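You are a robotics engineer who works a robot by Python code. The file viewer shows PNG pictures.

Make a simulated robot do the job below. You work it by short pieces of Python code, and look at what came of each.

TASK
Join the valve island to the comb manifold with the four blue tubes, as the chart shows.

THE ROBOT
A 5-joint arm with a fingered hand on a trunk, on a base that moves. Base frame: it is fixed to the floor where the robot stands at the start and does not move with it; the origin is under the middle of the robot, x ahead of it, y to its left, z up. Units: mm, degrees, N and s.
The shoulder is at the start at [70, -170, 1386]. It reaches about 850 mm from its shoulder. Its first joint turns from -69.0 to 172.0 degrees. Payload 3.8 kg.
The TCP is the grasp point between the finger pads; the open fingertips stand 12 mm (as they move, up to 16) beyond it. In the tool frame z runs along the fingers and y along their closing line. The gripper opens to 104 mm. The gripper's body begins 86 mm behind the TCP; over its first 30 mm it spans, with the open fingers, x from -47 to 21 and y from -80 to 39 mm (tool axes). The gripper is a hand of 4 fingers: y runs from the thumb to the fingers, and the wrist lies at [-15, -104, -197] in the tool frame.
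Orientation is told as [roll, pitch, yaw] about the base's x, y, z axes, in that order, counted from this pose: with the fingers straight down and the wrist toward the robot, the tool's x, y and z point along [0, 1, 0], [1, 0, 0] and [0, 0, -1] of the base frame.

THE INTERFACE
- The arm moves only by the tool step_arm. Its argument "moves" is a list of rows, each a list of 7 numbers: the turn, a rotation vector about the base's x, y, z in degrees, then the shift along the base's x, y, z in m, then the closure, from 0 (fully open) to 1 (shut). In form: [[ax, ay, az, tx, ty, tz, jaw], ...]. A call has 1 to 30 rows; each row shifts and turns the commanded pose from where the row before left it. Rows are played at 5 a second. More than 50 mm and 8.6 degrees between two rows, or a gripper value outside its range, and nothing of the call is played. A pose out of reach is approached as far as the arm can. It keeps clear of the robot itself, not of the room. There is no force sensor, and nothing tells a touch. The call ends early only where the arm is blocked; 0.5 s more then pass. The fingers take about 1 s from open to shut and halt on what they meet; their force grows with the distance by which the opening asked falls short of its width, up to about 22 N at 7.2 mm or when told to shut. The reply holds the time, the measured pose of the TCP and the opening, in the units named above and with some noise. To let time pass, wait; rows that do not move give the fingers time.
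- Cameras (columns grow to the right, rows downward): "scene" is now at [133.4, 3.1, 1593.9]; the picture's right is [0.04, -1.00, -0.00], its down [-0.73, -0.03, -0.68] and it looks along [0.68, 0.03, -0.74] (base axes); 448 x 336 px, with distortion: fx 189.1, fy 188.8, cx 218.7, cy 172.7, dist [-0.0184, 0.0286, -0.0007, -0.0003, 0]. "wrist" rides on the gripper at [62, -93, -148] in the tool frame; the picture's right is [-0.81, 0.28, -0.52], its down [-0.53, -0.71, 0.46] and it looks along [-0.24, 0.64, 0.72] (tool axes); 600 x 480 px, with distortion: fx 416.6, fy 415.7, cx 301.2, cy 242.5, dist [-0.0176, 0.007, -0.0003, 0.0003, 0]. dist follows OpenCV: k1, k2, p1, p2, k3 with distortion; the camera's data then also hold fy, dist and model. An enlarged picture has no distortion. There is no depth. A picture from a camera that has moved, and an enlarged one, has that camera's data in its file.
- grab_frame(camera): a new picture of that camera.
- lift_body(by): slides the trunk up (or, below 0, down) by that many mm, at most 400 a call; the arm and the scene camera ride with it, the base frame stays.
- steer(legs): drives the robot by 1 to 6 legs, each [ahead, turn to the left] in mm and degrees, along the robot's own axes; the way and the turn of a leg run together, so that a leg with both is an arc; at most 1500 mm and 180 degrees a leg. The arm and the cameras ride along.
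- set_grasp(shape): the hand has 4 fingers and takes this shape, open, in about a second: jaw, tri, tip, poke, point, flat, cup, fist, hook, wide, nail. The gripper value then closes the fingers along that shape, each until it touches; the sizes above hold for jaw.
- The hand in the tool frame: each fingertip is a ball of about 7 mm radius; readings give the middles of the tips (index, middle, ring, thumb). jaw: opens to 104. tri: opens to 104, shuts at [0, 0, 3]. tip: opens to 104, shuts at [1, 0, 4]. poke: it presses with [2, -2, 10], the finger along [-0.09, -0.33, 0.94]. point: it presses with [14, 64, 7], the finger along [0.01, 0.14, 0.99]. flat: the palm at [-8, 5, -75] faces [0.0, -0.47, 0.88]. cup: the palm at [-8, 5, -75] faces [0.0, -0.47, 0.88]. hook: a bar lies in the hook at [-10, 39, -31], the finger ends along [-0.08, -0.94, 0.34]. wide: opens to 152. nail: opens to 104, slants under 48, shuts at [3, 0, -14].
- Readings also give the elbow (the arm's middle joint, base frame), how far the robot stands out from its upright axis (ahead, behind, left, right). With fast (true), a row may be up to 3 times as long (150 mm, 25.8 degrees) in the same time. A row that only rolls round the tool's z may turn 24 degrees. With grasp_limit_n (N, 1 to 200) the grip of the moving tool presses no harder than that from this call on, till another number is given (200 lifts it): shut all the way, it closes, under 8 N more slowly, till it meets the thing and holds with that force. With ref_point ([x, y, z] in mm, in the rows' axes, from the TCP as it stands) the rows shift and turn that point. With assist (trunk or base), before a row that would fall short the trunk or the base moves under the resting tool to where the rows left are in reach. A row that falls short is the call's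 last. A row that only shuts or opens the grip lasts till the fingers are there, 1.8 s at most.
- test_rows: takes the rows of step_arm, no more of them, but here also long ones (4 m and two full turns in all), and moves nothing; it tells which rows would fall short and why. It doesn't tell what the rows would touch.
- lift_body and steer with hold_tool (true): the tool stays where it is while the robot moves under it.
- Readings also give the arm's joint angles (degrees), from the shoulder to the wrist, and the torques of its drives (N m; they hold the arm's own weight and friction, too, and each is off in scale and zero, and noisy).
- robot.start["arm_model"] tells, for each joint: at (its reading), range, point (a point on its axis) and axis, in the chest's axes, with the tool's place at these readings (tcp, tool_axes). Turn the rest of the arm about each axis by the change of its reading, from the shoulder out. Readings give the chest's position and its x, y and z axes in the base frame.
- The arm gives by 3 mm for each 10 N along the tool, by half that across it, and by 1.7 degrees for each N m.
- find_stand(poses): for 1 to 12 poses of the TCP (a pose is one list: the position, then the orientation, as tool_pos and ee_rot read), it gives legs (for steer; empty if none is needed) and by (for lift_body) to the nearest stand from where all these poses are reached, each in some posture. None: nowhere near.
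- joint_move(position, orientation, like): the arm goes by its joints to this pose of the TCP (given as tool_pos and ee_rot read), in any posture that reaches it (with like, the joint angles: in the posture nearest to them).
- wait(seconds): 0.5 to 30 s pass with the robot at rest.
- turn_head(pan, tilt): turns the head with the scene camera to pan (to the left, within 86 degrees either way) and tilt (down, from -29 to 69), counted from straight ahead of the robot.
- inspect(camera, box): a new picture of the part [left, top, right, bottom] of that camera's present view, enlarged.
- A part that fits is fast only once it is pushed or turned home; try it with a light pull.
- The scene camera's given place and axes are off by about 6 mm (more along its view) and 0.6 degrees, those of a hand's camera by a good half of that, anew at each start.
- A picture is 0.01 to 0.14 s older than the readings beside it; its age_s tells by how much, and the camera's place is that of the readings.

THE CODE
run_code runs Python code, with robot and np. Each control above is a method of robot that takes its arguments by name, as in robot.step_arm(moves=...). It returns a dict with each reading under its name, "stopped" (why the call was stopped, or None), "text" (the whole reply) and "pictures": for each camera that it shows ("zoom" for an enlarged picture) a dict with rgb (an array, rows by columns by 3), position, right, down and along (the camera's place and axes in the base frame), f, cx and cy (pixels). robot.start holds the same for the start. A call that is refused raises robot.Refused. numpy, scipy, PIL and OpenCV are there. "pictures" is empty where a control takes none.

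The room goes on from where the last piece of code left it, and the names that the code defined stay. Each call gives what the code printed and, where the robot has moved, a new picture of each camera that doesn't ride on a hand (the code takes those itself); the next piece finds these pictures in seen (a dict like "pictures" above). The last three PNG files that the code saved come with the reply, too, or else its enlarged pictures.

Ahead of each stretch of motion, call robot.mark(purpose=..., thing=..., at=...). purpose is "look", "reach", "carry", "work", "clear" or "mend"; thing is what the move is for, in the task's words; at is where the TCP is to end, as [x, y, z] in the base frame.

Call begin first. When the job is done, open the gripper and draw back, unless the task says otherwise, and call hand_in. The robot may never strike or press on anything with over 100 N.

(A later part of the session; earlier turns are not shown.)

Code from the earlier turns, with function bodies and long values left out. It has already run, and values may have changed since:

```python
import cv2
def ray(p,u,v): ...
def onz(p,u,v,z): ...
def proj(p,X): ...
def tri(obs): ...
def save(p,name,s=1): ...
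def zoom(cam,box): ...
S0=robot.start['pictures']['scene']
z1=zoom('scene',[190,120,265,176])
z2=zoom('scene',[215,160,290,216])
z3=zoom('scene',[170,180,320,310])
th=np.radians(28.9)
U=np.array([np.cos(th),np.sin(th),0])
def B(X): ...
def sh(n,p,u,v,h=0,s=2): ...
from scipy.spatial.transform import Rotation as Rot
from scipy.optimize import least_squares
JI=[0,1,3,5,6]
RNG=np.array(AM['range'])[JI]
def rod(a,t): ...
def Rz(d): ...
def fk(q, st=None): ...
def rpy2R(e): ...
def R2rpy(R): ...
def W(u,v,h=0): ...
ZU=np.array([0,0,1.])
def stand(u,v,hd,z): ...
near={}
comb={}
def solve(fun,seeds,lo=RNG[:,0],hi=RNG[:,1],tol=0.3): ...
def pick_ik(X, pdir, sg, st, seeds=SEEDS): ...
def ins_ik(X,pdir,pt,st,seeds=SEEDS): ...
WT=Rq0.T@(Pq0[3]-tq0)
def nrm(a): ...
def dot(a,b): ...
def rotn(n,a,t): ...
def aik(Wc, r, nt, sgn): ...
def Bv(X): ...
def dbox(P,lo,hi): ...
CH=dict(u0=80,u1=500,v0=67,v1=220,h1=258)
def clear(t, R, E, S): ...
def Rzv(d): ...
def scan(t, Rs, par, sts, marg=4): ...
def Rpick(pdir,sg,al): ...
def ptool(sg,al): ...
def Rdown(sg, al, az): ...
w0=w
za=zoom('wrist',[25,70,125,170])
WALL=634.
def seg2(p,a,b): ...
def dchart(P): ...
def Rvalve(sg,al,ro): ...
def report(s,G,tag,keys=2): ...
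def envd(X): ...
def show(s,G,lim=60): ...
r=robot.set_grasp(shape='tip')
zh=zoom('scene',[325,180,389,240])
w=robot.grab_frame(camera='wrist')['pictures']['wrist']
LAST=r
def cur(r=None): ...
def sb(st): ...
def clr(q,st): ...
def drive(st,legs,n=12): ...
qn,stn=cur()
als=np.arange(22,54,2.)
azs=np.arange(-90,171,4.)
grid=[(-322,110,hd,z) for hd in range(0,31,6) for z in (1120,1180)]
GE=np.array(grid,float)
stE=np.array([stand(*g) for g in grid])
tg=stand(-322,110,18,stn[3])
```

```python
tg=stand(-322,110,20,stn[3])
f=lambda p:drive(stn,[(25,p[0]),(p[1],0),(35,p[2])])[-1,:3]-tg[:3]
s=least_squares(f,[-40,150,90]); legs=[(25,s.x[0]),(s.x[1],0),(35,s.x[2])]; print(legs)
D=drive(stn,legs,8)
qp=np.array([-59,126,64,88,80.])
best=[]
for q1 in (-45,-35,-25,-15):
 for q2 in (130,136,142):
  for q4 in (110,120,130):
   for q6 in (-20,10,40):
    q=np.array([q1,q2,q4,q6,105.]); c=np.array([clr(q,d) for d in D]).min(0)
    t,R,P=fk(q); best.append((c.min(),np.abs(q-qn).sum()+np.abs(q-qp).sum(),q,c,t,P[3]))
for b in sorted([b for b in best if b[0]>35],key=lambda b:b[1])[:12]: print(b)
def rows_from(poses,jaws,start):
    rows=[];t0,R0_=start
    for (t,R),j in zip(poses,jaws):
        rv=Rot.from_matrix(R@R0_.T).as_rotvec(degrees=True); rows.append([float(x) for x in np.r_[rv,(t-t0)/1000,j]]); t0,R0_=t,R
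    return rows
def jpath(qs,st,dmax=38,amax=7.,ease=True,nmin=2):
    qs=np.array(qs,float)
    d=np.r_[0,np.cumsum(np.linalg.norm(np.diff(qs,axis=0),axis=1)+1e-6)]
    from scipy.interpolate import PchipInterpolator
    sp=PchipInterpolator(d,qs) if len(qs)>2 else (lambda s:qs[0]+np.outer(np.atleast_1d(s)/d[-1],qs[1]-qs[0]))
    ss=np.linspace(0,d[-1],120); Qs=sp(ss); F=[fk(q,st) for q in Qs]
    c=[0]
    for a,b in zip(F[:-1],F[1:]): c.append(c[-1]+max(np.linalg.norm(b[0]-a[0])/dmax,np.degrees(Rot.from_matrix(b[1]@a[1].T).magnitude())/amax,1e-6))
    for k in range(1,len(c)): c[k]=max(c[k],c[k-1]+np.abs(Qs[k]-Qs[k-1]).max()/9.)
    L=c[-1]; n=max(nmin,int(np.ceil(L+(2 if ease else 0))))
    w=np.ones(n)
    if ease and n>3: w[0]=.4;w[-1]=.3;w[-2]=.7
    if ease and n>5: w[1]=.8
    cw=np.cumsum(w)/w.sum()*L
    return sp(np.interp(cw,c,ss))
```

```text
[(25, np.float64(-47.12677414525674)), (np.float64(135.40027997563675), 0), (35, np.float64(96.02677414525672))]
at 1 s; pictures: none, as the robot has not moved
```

```python
for b in sorted(best,key=lambda b:-b[0])[:5]: print(b)
print(np.array([clr(qn,d) for d in D]).min(0))
D=drive(stn,legs,6)
best=[]
for q1 in (-35,-20,-5,10):
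 for q2 in (136,143):
  for q4 in (115,128,140):
   for q6 in (-20,10,40,70):
    q=np.array([q1,q2,q4,q6,105.]); c=np.array([clr(q,d) for d in D]).min(0)
    t,R,P=fk(q); best.append((c.min(),np.abs(q-qn).sum()+np.abs(q-qp).sum(),q,c,t,P[3]))
for b in sorted([b for b in best if b[0]>30],key=lambda b:b[1])[:12]: print(b)
```

```text
(np.float64(26.196531057147922), np.float64(354.0), array([-15., 142., 130.,  40., 105.]), array([418.7,  26.2, 167.7, 487.5, 397.2, 717.8]), array([ 328. , -167.7, -121.7]), array([ 363.4, -280.1,   68.4]))
(np.float64(20.38941795246501), np.float64(334.0), array([-25., 142., 130.,  40., 105.]), array([371.5,  20.4, 123.2, 466.8, 356. , 696.9]), array([ 303. , -167.7, -164.7]), array([ 370.8, -280.1,   16.4]))
(np.float64(20.1637097703333), np.float64(334.0), array([-25., 142., 130.,  10., 105.]), array([360.6,  20.2, 106.7, 391.5, 321.5, 624.9]), array([ 413.7, -190.6, -184. ]), array([ 370.8, -280.1,   16.4]))
(np.float64(19.963598407441395), np.float64(342.0), array([-15., 136., 130.,  40., 105.]), array([419.7,  20. , 168.5, 487.9, 397.4, 717.2]), array([ 328.1, -162.4, -121.3]), array([ 360.2, -294.3,   56.5]))
(np.float64(19.93958421479215), np.float64(314.0), array([-35., 142., 130.,  10., 105.]), array([300.3,  19.9,  49. , 367.3, 270.7, 627.5]), array([ 376.5, -190.6, -241. ]), array([ 369. , -280.1,  -36.1]))
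[ 187.6 -133.3   65.5  158.   142.6  467.6]
(np.float64(50.917275116245605), np.float64(366.0), array([-20., 143., 140.,  10., 105.]), array([370.1,  50.9, 119.4, 447.4, 349. , 692.8]), array([ 351.8, -156.5, -173.7]), array([ 329. , -254.4,   26.1]))
(np.float64(50.917275116245605), np.float64(366.0), array([-20., 143., 140.,  40., 105.]), array([386.3,  50.9, 169.4, 525.6, 395.7, 743.6]), array([ 240.4, -145.8, -148.3]), array([ 329. , -254.4,   26.1]))
(np.float64(50.917275116245605), np.float64(366.0), array([-20., 143., 140.,  70., 105.]), array([443.7,  50.9, 234.1, 529.4, 465.4, 743.8]), array([ 151.1, -170.7,  -80.7]), array([ 329. , -254.4,   26.1]))
(np.float64(34.149106357029495), np.float64(372.0), array([ -5., 143., 128.,  40., 105.]), array([475.2,  34.1, 223.4, 517.1, 444.7, 726.5]), array([ 359. , -174. ,  -69.1]), array([ 353.2, -282.6,  126.4]))
(np.float64(34.32300808864545), np.float64(372.0), array([ -5., 143., 128.,  70., 105.]), array([490.6,  34.3, 249.4, 581.1, 481.2, 770.4]), array([ 247.4, -184.9,  -44.8]), array([ 353.2, -282.6,  126.4]))
(np.float64(46.86187947878352), np.float64(382.0), array([ -5., 136., 140.,  10., 105.]), array([452.5,  46.9, 200.3, 495.5, 422.9, 708. ]), array([ 387.3, -148.4,  -92.8]), array([ 312.4, -267.5,   81.1]))
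(np.float64(46.86187947878352), np.float64(382.0), array([ -5., 136., 140.,  40., 105.]), array([446.4,  46.9, 213.2, 554.9, 443.6, 781. ]), array([ 273.3, -136.1,  -95.7]), array([ 312.4, -267.5,   81.1]))
(np.float64(46.86187947878352), np.float64(382.0), array([ -5., 136., 140.,  70., 105.]), array([478.4,  46.9, 266.4, 578.2, 496. , 781.2]), array([ 169.3, -164.8,  -56.7]), array([ 312.4, -267.5,   81.1]))
(np.float64(49.18184777422357), np.float64(388.0), array([ 10., 136., 128.,  40., 105.]), array([504.6,  49.2, 299.5, 583.8, 520.6, 769. ]), array([ 367.1, -168.6,    7.9]), array([ 313.5, -300. ,  180.7]))
(np.float64(49.352476112496106), np.float64(388.0), array([ 10., 136., 128.,  70., 105.]), array([504.6,  49.4, 304.3, 619.2, 534.1, 828.1]), array([ 253.3, -181.2,    1. ]), array([ 313.5, -300. ,  180.7]))
(np.float64(77.21877536364201), np.float64(396.0), array([ -5., 143., 140.,  10., 105.]), array([452.6,  77.2, 198.1, 494.1, 422.2, 706.5]), array([ 387.1, -156.5,  -94.9]), array([ 313.4, -254.3,   92.3]))
(np.float64(77.21877536364201), np.float64(396.0), array([ -5., 143., 140.,  40., 105.]), array([442.1,  77.2, 210.1, 551.5, 439.2, 786.9]), array([ 273. , -145.8,  -99.1]), array([ 313.4, -254.3,   92.3]))
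at 1 s; pictures: none, as the robot has not moved
```

```python
qt=np.array([-14,139,135,32,100.])
print(np.array([clr(qt,d) for d in drive(stn,legs,12)]).min(0))
def pose(r=None):
    r=r or LAST; return np.array(r['tool_pos'],float),rpy2R(r['ee_rot'])
qs=jpath([qn,qt],stn); poses=[fk(q,stn)[:2] for q in qs]
rows=rows_from(poses,np.linspace(0,0.66,len(qs)+1)[1:],fk(qn,stn)[:2])
print(np.round(rows,3).__len__(), np.array([clr(q,stn) for q in qs]).min(0))
print(robot.test_rows(moves=rows)['text'], poses[-1][0])
```

```text
[411.5  45.8 164.2 492.4 393.8 728.5]
13 [243.9  75.  220.2 525.6 333.  856.7]
every row is in reach
fingertips at the last pose, as now bent (base frame): [[341.0, -99.0, 1253.0], [340.0, -165.0, 1295.0], [356.0, -172.0, 1299.0], [309.0, -211.0, 1251.0]] [ 325.  -155.5 1254.6]
at 1 s; pictures: scene
```

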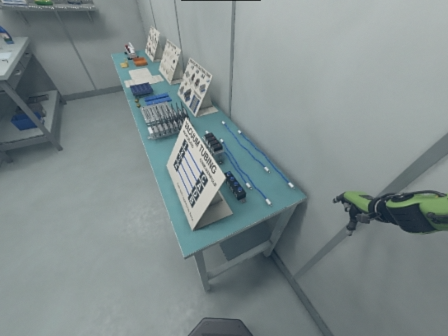

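```python
LOG=[]
def rep(r,tag=''):
    global LAST
    LAST=r; LOG.append({k:v for k,v in r.items() if k not in('pictures','text')})
    q,st=cur(r); t,R=pose(r); tf,Rf,P=fk(q,st)
    print(tag,'t=%.1f'%r['time'],'stop',r['stopped'],'tcpB',B(t),'open',r['opening'],'q',q,'st',sb(st),'fk-err',tf-t,'%.2f'%np.degrees(Rot.from_matrix(Rf@R.T).magnitude()))
    if 'short' in r['text']: print(r['text'])
robot.mark(purpose='reach',thing='blue tube',at=[float(x) for x in near['t1']])
r=robot.step_arm(moves=rows); rep(r); print(r['text']); print(list(r['pictures']))
```

```text
t=4.0 stop None tcpB [-183.9  239.3  393.9] open 38.5 q [-14.3 138.9 134.9  31.9  99.8] st [-396.8  -55.3  -28.9 1386.4] fk-err [-2.3  0.2 -0.3] 0.13
time: 4.0
tool_pos: [328.0, -155.9, 1253.9]
ee_rot: [10.4, -1.7, 73.5]
opening: 38.5
shape: tip
fingertips: [[0.4, 23.9, 3.8], [-9.0, -4.5, -47.2], [-25.8, -7.2, -54.9], [0.2, -25.4, 2.5]]
joint angles: [-14.3, 138.9, 0.0, 134.9, 0.0, 31.9, 99.8]
joint torques: [6.53, 7.39, 0.69, -1.19, 0.21, 0.08, 0.17]
elbow: [162.1, -392.7, 1627.5]
joints allow a turn about the tool's z of: [0.0, 0.0]
trunk travel left (down, up): [-839.0, 101.0]
robot x, y, heading: [1.0, 0.9, -0.2]
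stands out: [393.0, 272.0, 309.0, 470.0]
chest position: [-0.8, -0.9, 1386.4]
chest axes: [[1.0, 0.0, -0.0001], [0.0, 1.0, 0.0002], [0.0001, -0.0002, 1.0]]
head pan, tilt: [2.4, 47.3]
[]
at 4 s; pictures: scene
```

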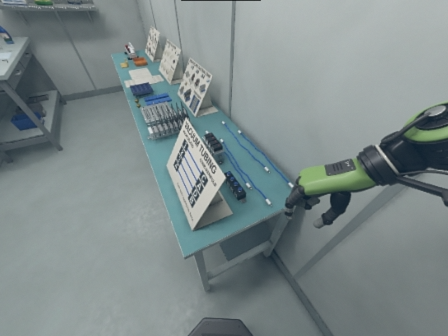

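```python
w1=robot.grab_frame(camera='wrist')['pictures']['wrist']; save(w1,'a.png',1.5)
r=robot.steer(legs=[[float(a),float(b)] for a,b in legs]); rep(r); print(r['text'])
r=robot.turn_head(pan=-44,tilt=48); rep(r)
S1=robot.grab_frame(camera='scene')['pictures']['scene']; save(S1,'b.png',3); print(B(S1['position']))
```

```text
t=11.6 stop None tcpB [ 38.9 142.9 394.2] open 33.4 q [-14.4 138.9 134.8  31.9  99.8] st [-322.1  109.2   20.2 1386.7] fk-err [-1.   0.9 -0.6] 0.09
time: 11.6
tool_pos: [476.4, 36.1, 1254.2]
ee_rot: [10.5, -1.7, 122.5]
opening: 33.4
shape: tip
fingertips: [[0.4, 23.9, 3.8], [-9.0, -4.5, -47.2], [-25.8, -7.2, -54.9], [-0.6, -25.3, 2.9]]
joint angles: [-14.4, 138.9, 0.0, 134.8, 0.0, 31.9, 99.8]
joint torques: [6.91, 6.97, 0.78, -1.24, 0.22, 0.11, 0.09]
elbow: [546.5, -244.3, 1628.9]
trunk travel left (down, up): [-839.0, 101.0]
robot x, y, heading: [144.9, -108.1, 49.2]
stands out: [394.0, 272.0, 309.0, 471.0]
chest position: [144.1, -108.8, 1386.7]
chest axes: [[0.6544, 0.7561, -0.0005], [-0.7561, 0.6544, 0.0002], [0.0005, 0.0003, 1.0]]
head pan, tilt: [2.4, 47.3]
 t=13.1 stop None tcpB [ 37.4 142.9 393.7] open 33.4 q [-14.4 138.9 134.8  31.9  99.8] st [-322.7  109.4   20.2 1386.7] fk-err [ 0.   0.7 -0.1] 0.07
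[-200.1  126.   733.1]
at 13 s; pictures: scene, a.png, b.png
```

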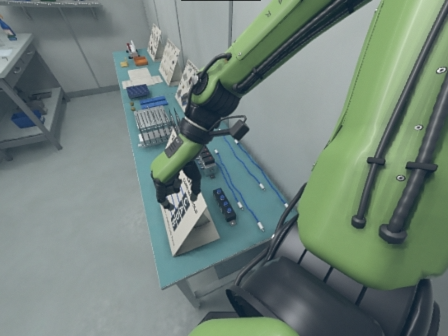

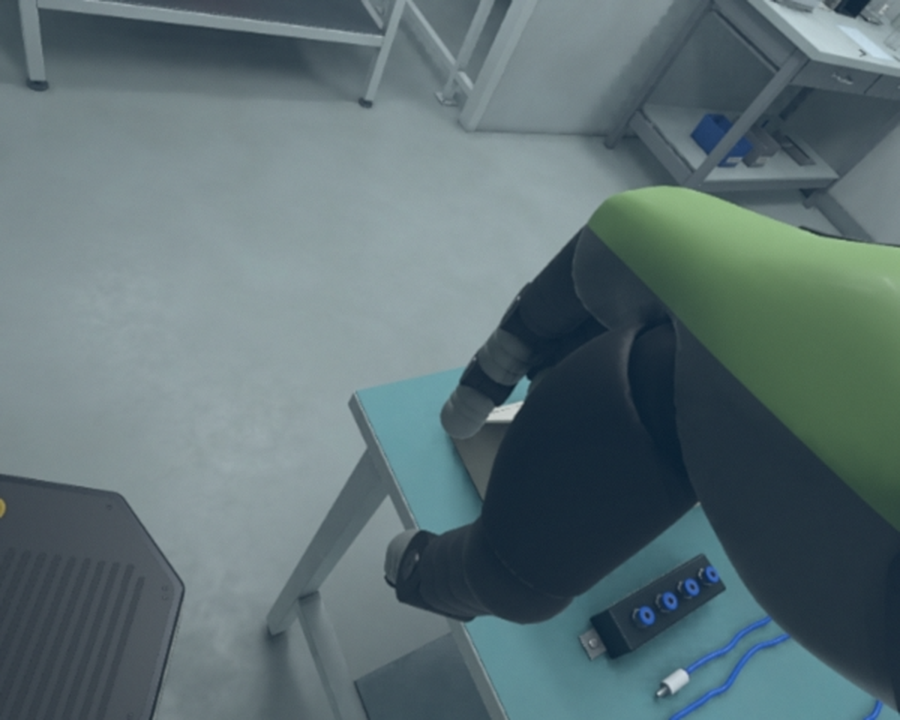

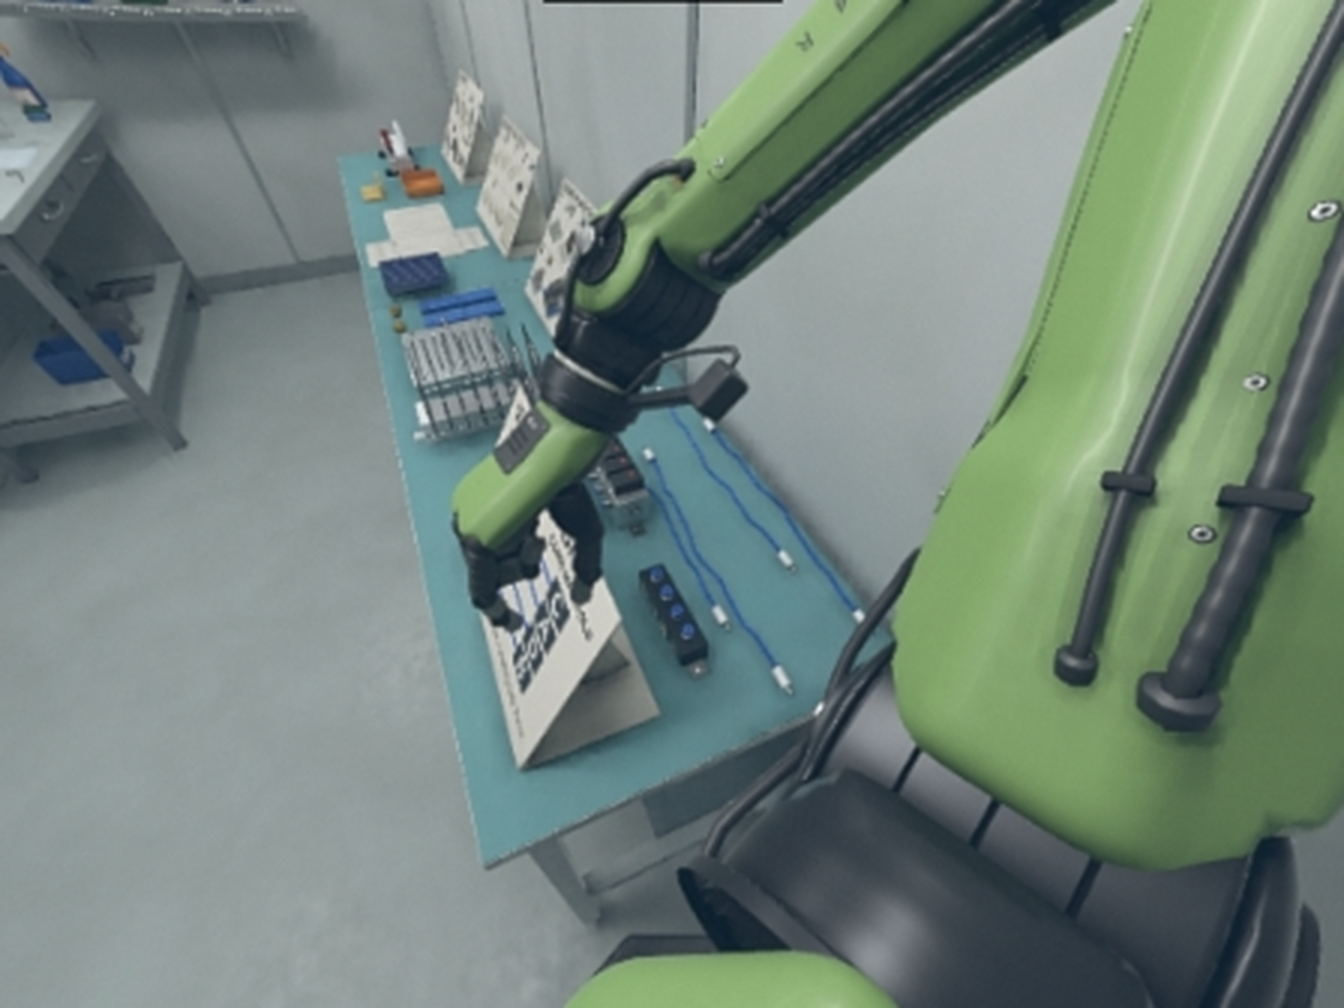

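```python
y1=zoom('scene',[205,180,279,236]); y2=zoom('scene',[185,135,259,191]); y3=zoom('scene',[235,165,309,221])
save(y1,'a.png',2.5); save(y2,'b.png',2.5)
w2=robot.grab_frame(camera='wrist')['pictures']['wrist']; save(w2,'c.png',1.5)
r=robot.grab_frame(camera='scene'); print(list(r.keys()), r['text'])
```

```text
['stopped', 'text', 'taken', 'pictures'] taken
at 13 s; pictures: a.png, b.png, c.png
```

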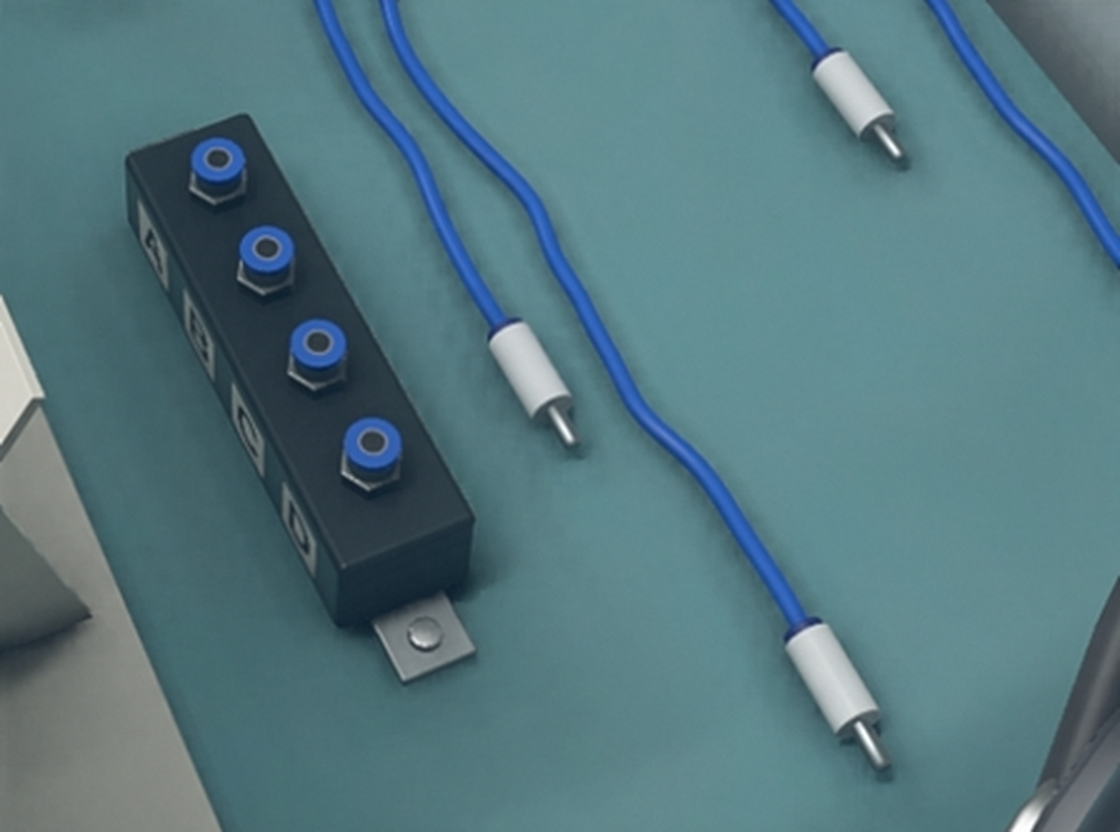

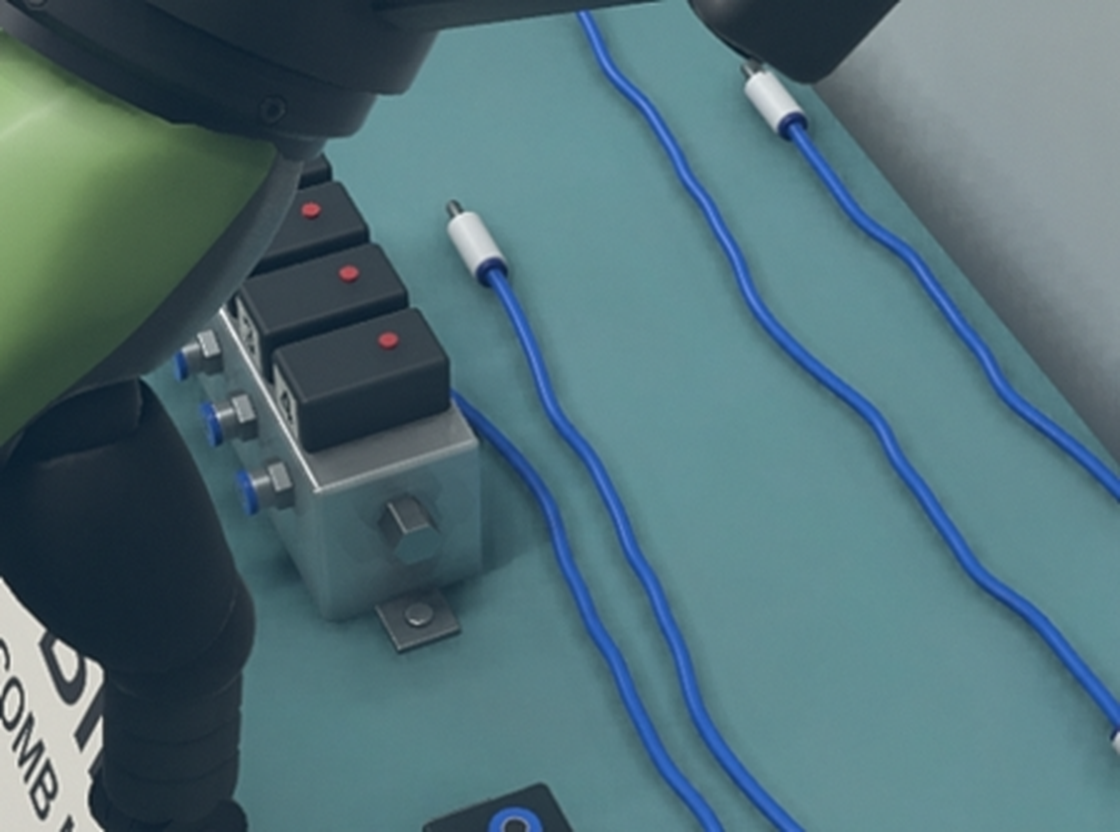

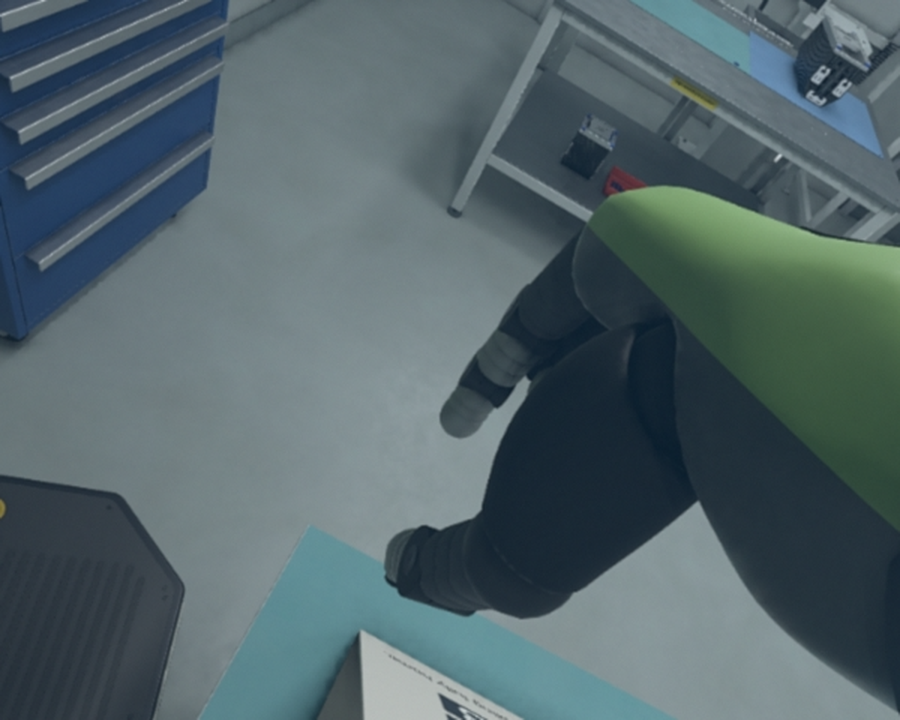

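```python
def blob(p,u,v,kind,rad=40):
    im=p['rgb'].astype(float); s=4
    x0,y0=int(max(u-rad,0)),int(max(v-rad,0)); sub=im[y0:int(v+rad),x0:int(u+rad)]
    sub=cv2.resize(sub,None,fx=s,fy=s,interpolation=cv2.INTER_CUBIC)
    su,sv=int((u-x0+.5)*s),int((v-y0+.5)*s)
    if kind=='white':
        f=sub[...,0]; m=f>0.5*(np.median(f[sv-3:sv+4,su-3:su+4])+np.median(f))-8
    elif kind=='hole':
        f=sub[...,2]; m=f<f[sv-1:sv+2,su-1:su+2].mean()+0.4*(np.percentile(f,98)-f[sv-1:sv+2,su-1:su+2].mean())
    elif kind=='red': m=(sub[...,0]-sub[...,1])>35
    k=max(1,int(rad/12)) if kind=='white' else 0
    m=m.astype(np.uint8)
    if k: m=cv2.morphologyEx(m,cv2.MORPH_OPEN,cv2.getStructuringElement(cv2.MORPH_ELLIPSE,(4*k*2+1,4*k*2+1)))
    n,lab=cv2.connectedComponents(m); ys,xs=np.nonzero(lab==lab[sv,su])
    return (xs.mean()+.5)/s-.5+x0,(ys.mean()+.5)/s-.5+y0
OBS=[]  # (name,pic,cam,group,u,v,sigma)
def add(name,p,cam,grp,u,v,s=1,sig=0.7,kind=None,rad=20):
    u=(u+.5)/s-.5;v=(v+.5)/s-.5
    if kind:
        a,b=blob(p,u,v,kind,rad)
        if np.hypot(a-u,b-v)>4: print('moved',name,grp,a-u,b-v)
        u,v=a,b
    OBS.append((name,p,cam,grp,u,v,sig))
for n,(u,v) in zip('ABCD',[(166,155),(208,213),(252,274),(298,338)]): add(n,z2,'s','S0',u,v,2,.3,'hole',12)
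for n,(u,v) in zip('ABCD',[(218,159),(267,248),(318,342),(372,442)]): add(n,y1,'s','S1',u,v,2.5,.3,'hole',12)
for n,(u,v) in zip('BCD',[(692,587),(669,601),(646,615)]): add(n,w1,'w','w1',u,v,1.5,.7)
add('t1n',z2,'s','S0',398,298,2,1,'white',30);add('t2n',z2,'s','S0',634,495,2,1,'white',30);add('t3n',z2,'s','S0',615,107,2,1,'white',30);add('t4n',z3,'s','S0',683,26,2,1)
add('t1n',y1,'s','S1',530,370,2.5,1,'white',32);add('t2n',y1,'s','S1',832,680,2.5,1,'white',34);add('t3n',y1,'s','S1',853,93,2.5,1,'white',30)
add('t1n',w0,'w','w0',81,21,1.5,1);add('t2n',w0,'w','w0',113,180,1.5,.7);add('t3n',w0,'w','w0',298,59,1.5,.7);add('t4n',w0,'w','w0',360,210,1.5,.7)
add('t1n',w1,'w','w1',675,682,1.5,.7)
add('cbolt',z2,'s','S0',339,480,2);add('cbolt',y1,'s','S1',424,633,2.5);add('cbolt',w1,'w','w1',592,645,1.5,1)
add('vbolt',z1,'s','S0',367,502,2);add('vbolt',y2,'s','S1',418,614,2.5)
for n,a,b in (('r2',(276,208),(311,210)),('r3',(308,251),(348,273)),('r4',(343,294),(388,340))):
    add(n,z1,'s','S0',*a,2,.3,'red',10);add(n,y2,'s','S1',*b,2.5,.3,'red',10)
add('cFL',z3,'s','S0',137,395,2);add('cFL',S1,'s','S1',486,865,3,.5);add('cFL',w1,'w','w1',355,392,1.5);add('cFL',w2,'w','w2',310,525,1.5)
add('cBL',z3,'s','S0',762,89,2);add('cBL',w0,'w','w0',398,321,1.5)
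add('chF',z3,'s','S0',180,258,2,1);add('chF',w2,'w','w2',361,631,1.5,1)
add('chT',z2,'s','S0',132,213,2,1);add('chT',y1,'s','S1',43,397,2.5,1)
def fixp(p,e,g=None):
    C=np.c_[p['right'],p['down'],p['along']]; d=dict(p)
    C2=C@Rot.from_rotvec(np.radians(e[3:6])).as_matrix(); pos=p['position']+C@e[:3]
    if g is not None: C2=Rot.from_rotvec(np.radians(g[3:6])).as_matrix()@C2; pos=pos+g[:3]
    d.update(position=pos,right=C2[:,0],down=C2[:,1],along=C2[:,2]); return d
def bundle(OBS,extra=None):
    names=sorted({o[0] for o in OBS}); grps=sorted({o[3] for o in OBS})
    X0=[tri([(o[1],o[4],o[5]) for o in OBS if o[0]==n])[0] for n in names]
    def un(x): return dict(s=x[:6],w=x[6:12]),dict(zip(grps,x[12:12+6*len(grps)].reshape(-1,6))),dict(zip(names,x[12+6*len(grps):].reshape(-1,3)))
    def f(x):
        E,G,X=un(x); r=[E['s']/[4,4,7,.4,.4,.4],E['w']/[2.5,2.5,4,.25,.25,.25]]+[G[g]/[.6,.6,.6,.06,.06,.06] for g in grps]
        cache={}
        for n,p,c,g,u,v,s in OBS:
            if id(p) not in cache: cache[id(p)]=fixp(p,E[c],G[g])
            r.append((proj(cache[id(p)],X[n])-[u,v])/s)
        if extra: r.append(extra(X,E))
        return np.concatenate(r)
    s=least_squares(f,np.r_[np.zeros(12+6*len(grps)),np.ravel(X0)],loss='soft_l1',f_scale=2)
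    E,G,X=un(s.x); cov=np.linalg.inv(s.jac.T@s.jac); sd=un(np.sqrt(np.diag(cov)))
    res=s.fun[12+6*len(grps):][:2*len(OBS)].reshape(-1,2)
    for o,e in zip(OBS,res):
        if np.abs(e).max()>2.5: print('  big',o[0],o[3],e)
    return E,G,X,sd
def flat(X,E):
    hz=np.mean([X[k][2] for k in ('t1n','t2n','t3n','t4n')]); ha=np.mean([X[k][2] for k in 'ABCD'])
    return np.r_[[(X[k][2]-hz)/.4 for k in ('t1n','t2n','t3n','t4n')],[(X[k][2]-hz+7.5)/.7 for k in ('cFL','cBL')],[(X[k][2]-ha)/.1 for k in 'ABCD']]
CE,CG,CX,sd=bundle(OBS,flat)
print({k:np.round(v,2).tolist() for k,v in CE.items()})
for n in CX: print(n,B(CX[n]),sd[2][n])
for a,b in (((610,955),(120,492)),((720,957),(120,492)),((720,957),(184,587))): print(tri([(S0,a[0]/3,a[1]/3),(w1,b[0]/1.5,b[1]/1.5)]))
```

```text
{'s': [-3.18, -1.05, 1.77, -0.26, -0.14, 0.33], 'w': [-0.36, -0.81, 1.6, 0.03, 0.2, -0.33]}
A [265.5 326.1  44.9] [3.3 2.1 4.4]
B [229.7 325.9  44.9] [3.1 2.  4.4]
C [193.9 325.8  44.9] [2.9 1.8 4.4]
D [158.1 325.7  44.9] [2.8 1.7 4.4]
cBL [  4.2 607.   -8.4] [3.1 2.3 4.6]
cFL [ 6.5 -5.7 -8.5] [1.7 2.  4.6]
cbolt [121.6 326.5  -4.8] [3.1 1.7 5.4]
chF [88.4 60.  -0.8] [2.  2.3 6. ]
chT [ 86.6 209.5 253.1] [2.9 1.9 4.6]
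r2 [510.2 357.7  85.7] [6.8 3.1 6.1]
r3 [474.7 357.7  85.4] [6.3 3.  5.9]
r4 [437.3 356.9  86.9] [5.8 2.8 5.7]
t1n [186.6 393.9  -0.8] [3.1 1.8 4.5]
t2n [ 62.2 423.6  -0.9] [2.5 1.5 4.5]
t3n [236.3 541.7  -0.9] [3.9 2.1 4.6]
t4n [ 91.1 583.   -0.9] [3.5 2.1 4.6]
vbolt [393.3 346.6  -1.2] [7.2 2.6 7.9]
(array([186.1,  48.7, 754.3]), [21.2, 21.2])
(array([194.2, -49.8, 953.5]), [4.7, 4.7])
(array([228.4, -60.7, 773.6]), [23.5, 23.5])
at 13 s; pictures: none, as the robot has not moved
```

```python
from scipy.ndimage import map_coordinates, gaussian_filter
def projn(p,X):
    X=np.asarray(X,float)-p['position']; zc=X@p['along']; x=X@p['right']/zc; y=X@p['down']/zc
    if p.get('dist') is not None:
        k1,k2,p1,p2,k3=p['dist']; r2=x*x+y*y; s=1+k1*r2+k2*r2*r2+k3*r2**3
        x,y=x*s+2*p1*x*y+p2*(r2+2*x*x), y*s+p1*(r2+2*y*y)+2*p2*x*y
    return np.stack([p['f']*x+p['cx'],p.get('fy',p['f'])*y+p['cy']],-1)
def elem_pts(el,c,d,cam):
    # c: origin on the axis, d: axis; returns points and a second point outward of each
    if el[0]=='side':
        _,r,s0,s1,n=el[:5]; v=cam-c; v=v-d*(v@d); D=np.linalg.norm(v); a=v/D; b=np.cross(d,a); ca=r/D; sa=np.sqrt(max(1-ca*ca,0))
        s=np.linspace(s0,s1,n)[:,None]; sides=el[5] if len(el)>5 else (1,-1)
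        P=np.concatenate([c+d*s+r*(a*ca+k*b*sa) for k in sides]); T=np.tile(d,(len(P),1))
    else:
        _,r,s,a0,a1,n=el; o=c+d*s; v=cam-o; a=nrm(v-d*(v@d)); b=np.cross(d,a); t=np.radians(np.linspace(a0,a1,n))[:,None]
        P=o+r*(a*np.cos(t)+b*np.sin(t)); T=-a*np.sin(t)+b*np.cos(t)
    return P,T
def model_pts(els,c,d,p):
    o=[elem_pts(e,c,d,p['position']) for e in els]; P=np.concatenate([a for a,b in o]);T=np.concatenate([b for a,b in o])
    x=projn(p,P); t=nrm(projn(p,P+0.05*T)-x); return x,np.c_[-t[:,1],t[:,0]]
def find_edges(p,x,n,k,gmin=4):
    if '_g' not in p: p['_g']=[gaussian_filter(p['rgb'][...,i].astype(float),0.8) for i in range(3)]
    s=np.arange(-k-1,k+1.01,.25); t=np.c_[n[:,1],-n[:,0]]
    prof=0
    for o in (-1,0,1):
        xy=x[:,None]+n[:,None]*s[None,:,None]+t[:,None]*o
        prof=prof+np.stack([map_coordinates(g,[xy[...,1],xy[...,0]],order=3 if False else 1,mode='nearest') for g in p['_g']],-1)/3
    g=np.linalg.norm(prof[:,8:]-prof[:,:-8],axis=-1)/2; ss=s[4:-4]
    gw=g*np.exp(-0.5*(ss/(1.2*k))**2); i=gw.argmax(1); off=np.zeros(len(x))
    for j in range(len(x)):
        a,b=max(i[j]-5,0),min(i[j]+6,len(ss)); w=np.maximum(g[j,a:b]-0.6*g[j,i[j]],0); off[j]=(w@ss[a:b])/(w.sum()+1e-9)
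    h,wd=p['rgb'].shape[:2]
    ok=(g[np.arange(len(x)),i]>gmin)&(i>0)&(i<len(ss)-1)&(x[:,0]>2)&(x[:,1]>2)&(x[:,0]<wd-3)&(x[:,1]<h-3)
    if p.get('mask') is not None:
        xi=np.clip(x.round().astype(int),0,[wd-1,h-1]); ok&=~p['mask'][xi[:,1],xi[:,0]]
    return x+n*off[:,None],ok
def efit(views,build,x0,ks=(6,4,2.5,2),prior=None,gmin=4):
    # build(x,i)->(els,c,d) for view i
    x=np.array(x0,float)
    for k in ks:
        M=[]
        for i,p in enumerate(views):
            a,n=model_pts(*build(x,i),p); M.append(find_edges(p,a,n,k*p.get('ks',1),gmin))
        def f(x):
            r=[]
            for i,p in enumerate(views):
                a,n=model_pts(*build(x,i),p); r.append(dot(M[i][0]-a,n)[M[i][1]]*p.get('wt',1))
            if prior: r.append(prior(x))
            return np.concatenate(r)
        s=least_squares(f,x,loss='cauchy',f_scale=max(.5,k/4)); x=s.x
    return x,M,float(np.median(np.abs(s.fun)))
def overlay(p,mods,M=None,s=2,crop=None):
    img=cv2.resize(p['rgb'],None,fx=s,fy=s,interpolation=cv2.INTER_CUBIC)
    for m in mods:
        a,n=model_pts(*m,p)
        for q in a: cv2.circle(img,tuple(int(round((v+.5)*s*16-8)) for v in q),18,(255,30,30),-1,cv2.LINE_AA,4)
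    if M is not None:
        for q in M[0][M[1]]: cv2.circle(img,tuple(int(round((v+.5)*s*16-8)) for v in q),12,(255,255,0),-1,cv2.LINE_AA,4)
    if crop:
        a,_=model_pts(*mods[0],p); c=a.mean(0)*s; x0=int(np.clip(c[0]-crop/2,0,max(img.shape[1]-crop,0))); y0=int(np.clip(c[1]-crop/2,0,max(img.shape[0]-crop,0))); img=img[y0:y0+crop,x0:x0+crop]
    return img
def hcat(ims):
    h=max(i.shape[0] for i in ims); return np.concatenate([np.pad(i,((0,h-i.shape[0]),(0,4),(0,0))) for i in ims],1)
CD=dict(rs=7.5,Ls=30.,rp=3.,Lp=15.)
def coup(c,d,cam,D=None,pin=True):
    D=D or CD; rs,Ls,rp,Lp=D['rs'],D['Ls'],D['rp'],D['Lp']; h=Ls/2
    cs=nrm(cam-c)@d; front=cs>0
    els=[('side',rs,-h+1,h-1,14),('rim',rs,-h,-70,70,9),('rim',rs,h,-70,70,9)]
    if pin:
        s0=h+1+(0 if front else (rs)*abs(cs)/np.sqrt(1-cs*cs))
        if s0<h+Lp-3: els.append(('side',rp,s0,h+Lp-2,6))
    return els
def dirv(az,el=0): return (Rz(az)@U)*np.cos(np.radians(el))+ZU*np.sin(np.radians(el))
vs=[fixp(za,CE['w'],CG['w0']),fixp(y1,CE['s'],CG['S1']),fixp(z2,CE['s'],CG['S0'])]; vs[0]['ks']=2
def bld(x,i):
    c=x[:3];d=dirv(x[3]);D=dict(rs=x[4],Ls=x[5],rp=x[6],Lp=15); return coup(c,d,vs[i]['position'],D),c,d
x,M,e=efit(vs,bld,np.r_[CX['t2n'],180,7.5,30,3]); print(B(x[:3]),np.round(x[3:],2).tolist(),e)
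def full(c,d,D=None):
    D=D or CD; h=D['Ls']/2
    return ([('side',D['rs'],-h,h,12),('rim',D['rs'],-h,-90,90,13),('rim',D['rs'],h,0,345,24),('side',D['rp'],h,h+D['Lp'],7),('rim',D['rp'],h+D['Lp'],0,330,12)],c,d)
Dx=dict(rs=x[4],Ls=x[5],rp=x[6],Lp=15)
save(hcat([overlay(vs[0],[full(x[:3],dirv(x[3]),Dx)],M[0],2,560),overlay(vs[1],[full(x[:3],dirv(x[3]),Dx)],M[1],6,560)]),'a.png')
```

```text
[ 60.8 424.   -1.6] [177.85, 6.98, 27.89, 0.94] 0.26632808888913534
at 13 s; pictures: a.png
```

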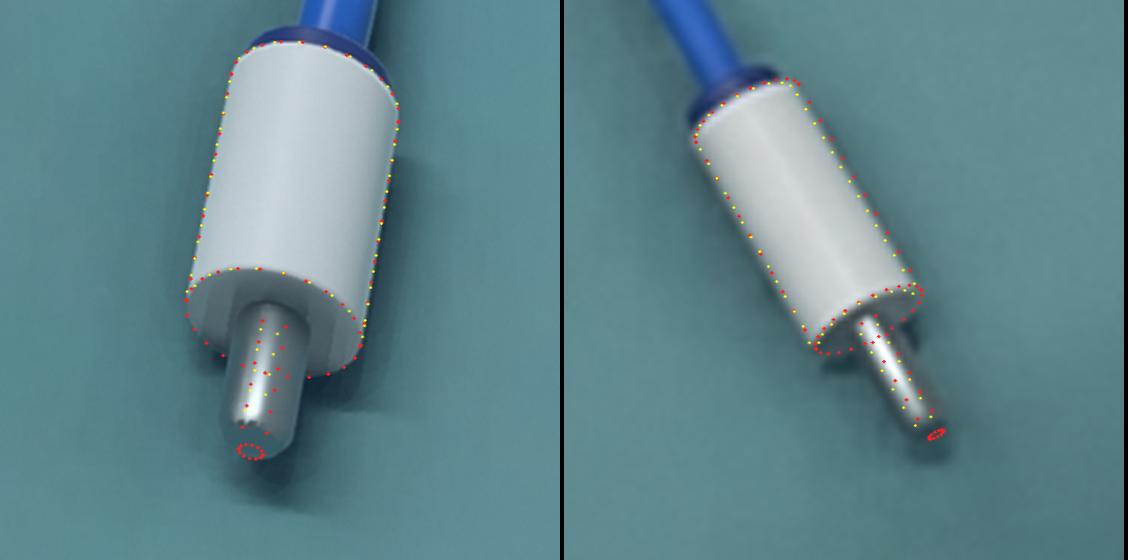

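```python
CD.update(rs=7.,Ls=28.,rp=3.,Lp=14.)
def fit_lying(vs,c0,az0,zfix=None,ks=(6,4,2.5,2)):
    def bld(x,i): c=x[:3];d=dirv(x[3]); return coup(c,d,vs[i]['position'],pin=False),c,d
    x,M,e=efit(vs,bld,np.r_[c0,az0],ks=ks,prior=(lambda x:[(x[2]-zfix)*3]) if zfix is not None else None)
    return x[:3],x[3],M,e
vs=[fixp(y1,CE['s'],CG['S1']),fixp(z2,CE['s'],CG['S0'])]
NE={}
for n in ('t1n','t2n','t3n'):
    c,az,M,e=fit_lying(vs,CX[n],180,CX[n][2]); NE[n]=(c,az); print(n,B(c),az,e)
def Rdir(d,sg,al,ro=0): return rod(d,np.radians(ro))@Rpick(d,sg,al)
GZ=np.array([0.3,0,3.5])   # the pinch point in the tool frame
def ik(fun,q,lo=RNG[:,0]+1,hi=RNG[:,1]-1):
    s=least_squares(fun,np.clip(q,lo+.01,hi-.01),bounds=(lo,hi)); return s.x,float(np.linalg.norm(s.fun))
def ik_pinch(X,y,st,q):
    def f(q): t,R,P=fk(q,st); return np.r_[t+R@GZ-X,200*(R[:,1]-y)]
    return ik(f,q)
def ik_axis(X,d,pt,dt,st,q):
    def f(q): t,R,P=fk(q,st); return np.r_[t+R@pt-X,200*(R@dt-d)]
    return ik(f,q)
qn,stn=cur()
c,az=NE['t1n']; d=dirv(az); y=np.cross(-ZU,d)
for z in (1080,1100,1120):
  st=stn.copy(); st[3]=z
  for dh in (0,45,70):
    q,e=ik_pinch(c-3*d+ZU*dh,y,st,[-59,127,62,88,80]); t,R,P=fk(q,st); print(z,dh,q,round(e,2),'al',np.degrees(np.arcsin(R[:,2]@d)).round(1),clr(q,st))
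```

```text
t1n [183.3 393.6  -0.8] 180.20749492898344 0.38835951513332034
t2n [ 60.3 423.4  -0.9] 177.68449454387954 0.3615200671386861
t3n [233.  541.2  -0.9] 180.15572225461776 0.432598465200816
1080 0 [-58.9 126.2  58.6  94.2  82. ] 0.0 al 33.9 [  7.3  90.9 112.5 110.1   2.4 434.2]
1080 45 [-56.4 127.5  55.1 102.5  86.8] 0.0 al 38.1 [ 48.8  90.9 125.6 113.1  20.  424.1]
1080 70 [-54.7 128.   53.5 106.5  89.3] 0.0 al 39.8 [ 72.4  91.  125.7 116.6  37.  421.6]
1100 0 [-59.7 125.5  60.4  90.   79.6] 0.0 al 31.5 [  9.2  90.9 112.9 115.1   2.9 440.6]
1100 45 [-57.6 126.9  56.6  99.   84.8] 0.0 al 36.4 [ 50.2  90.9 126.5 115.4  20.9 428.5]
1100 70 [-56.1 127.6  54.8 103.3  87.4] 0.0 al 38.5 [ 73.5  91.  129.1 118.5  38.  425. ]
1120 0 [-60.3 124.7  62.5  85.5  77.1] 0.0 al 28.8 [ 11.3  90.9 113.4 121.    3.4 448. ]
1120 45 [-58.7 126.4  58.2  95.2  82.6] 0.0 al 34.4 [ 51.8  90.9 127.2 118.2  21.9 433.8]
1120 70 [-57.3 127.1  56.2  99.9  85.3] 0.0 al 36.9 [ 74.8  90.9 134.4 121.   39.2 429.3]
at 13 s; pictures: none, as the robot has not moved
```

```python
CH.update(u0=84,u1=503,v0=60,v1=212,h1=255)
def envd(X):
    P=Bv(X)
    return np.stack([dbox(P,[3,-5,-900],[3000,607,-4]),WALL-P[...,1],dchart(P),dbox(P,[402,321,-9],[600,377,88]),np.minimum(dbox(P,[133,306,-9],[291,347,30]),dbox(P,[149,317,0],[274,335,46])),dbox(P,[765,50,0],[1100,340,170])],-1)
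def jaw_for(op): return float(np.clip(1-op/103.5,0,1))
JAW=[0.66]
def make(qs,st,jaw=None,start=None,jfrac=1.0):
    poses=[fk(q,st)[:2] for q in qs]; n=len(qs)
    j=np.full(n,JAW[0]) if jaw is None else JAW[0]+(jaw-JAW[0])*np.clip(np.arange(1,n+1)/(n*jfrac),0,1)
    return rows_from(poses,j,start)
st=stn.copy(); st[3]=1100
qh,e=ik_pinch(c-3*d+ZU*70,y,st,[-59,127,62,88,80])
qs=jpath([qn,qh],stn); print(len(qs),np.array([clr(q,stn) for q in qs]).min(0))
print(np.array([clr(qh,np.r_[stn[:3],z]) for z in np.linspace(1100,1386,8)]).min(0))
rows=make(qs,stn,jaw_for(29),fk(qn,stn)[:2]); tr=robot.test_rows(moves=rows); print(tr['text'])
if 'every row' in tr['text']:
    robot.mark(purpose='reach',thing='blue tube',at=[float(x) for x in c])
    r=robot.step_arm(moves=rows); rep(r); JAW[0]=rows[-1][6]; print(qh,r['fingertips'],r['stands out'],B(r['elbow']))
    w3=robot.grab_frame(camera='wrist')['pictures']['wrist']; save(w3,'a.png',1.5)
```

```text
11 [367.   91.  128.6 320.6 317.9 527.1]
[ 80.5  91.  135.6 119.1  42.4 425. ]
every row is in reach
fingertips at the last pose, as now bent (base frame): [[715.0, -91.0, 1215.0], [762.0, -97.0, 1249.0], [779.0, -91.0, 1245.0], [739.0, -135.0, 1216.0]]
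 t=15.7 stop None tcpB [188.7 394.7 357.2] open 29.4 q [-56.  127.4  54.8 103.5  87.1] st [-322.6  109.5   20.2 1386.7] fk-err [-0.7  0.2  1.7] 0.03
[-56.1 127.6  54.8 103.3  87.4] [[1.2, 21.3, 4.2], [-9.0, -4.5, -47.2], [-25.8, -7.2, -54.9], [-0.4, -23.5, 3.5]] [532.0, 272.0, 309.0, 649.0] [ 67.8 433.4 617.6]
at 16 s; pictures: scene, a.png
```

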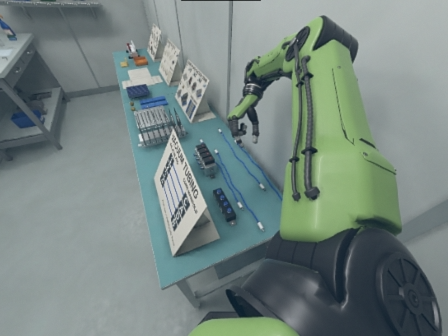

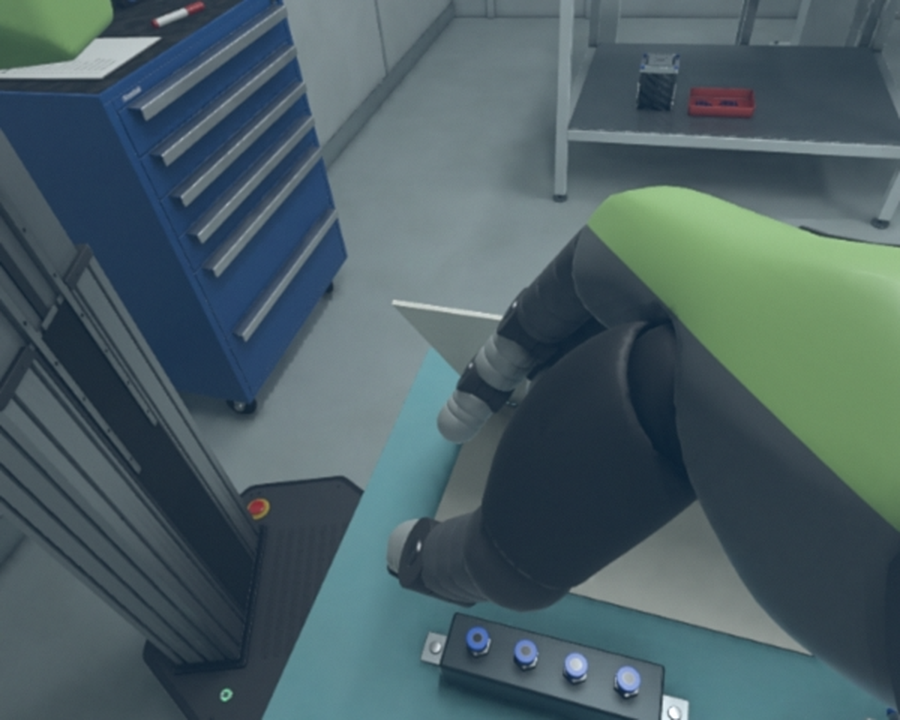

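```python
x3=zoom('wrist',[275,385,470,480]); save(x3,'a.png',2)
y4=zoom('scene',[170,130,244,186]); save(y4,'b.png',2.5)
y5=zoom('scene',[205,180,279,236]); y6=zoom('scene',[205,115,279,171])
S2=robot.grab_frame(camera='scene')['pictures']['scene']
save(y6,'c.png',2)
print(x3['rgb'].shape)
```

```text
(479, 600, 3)
at 16 s; pictures: a.png, b.png, c.png
```

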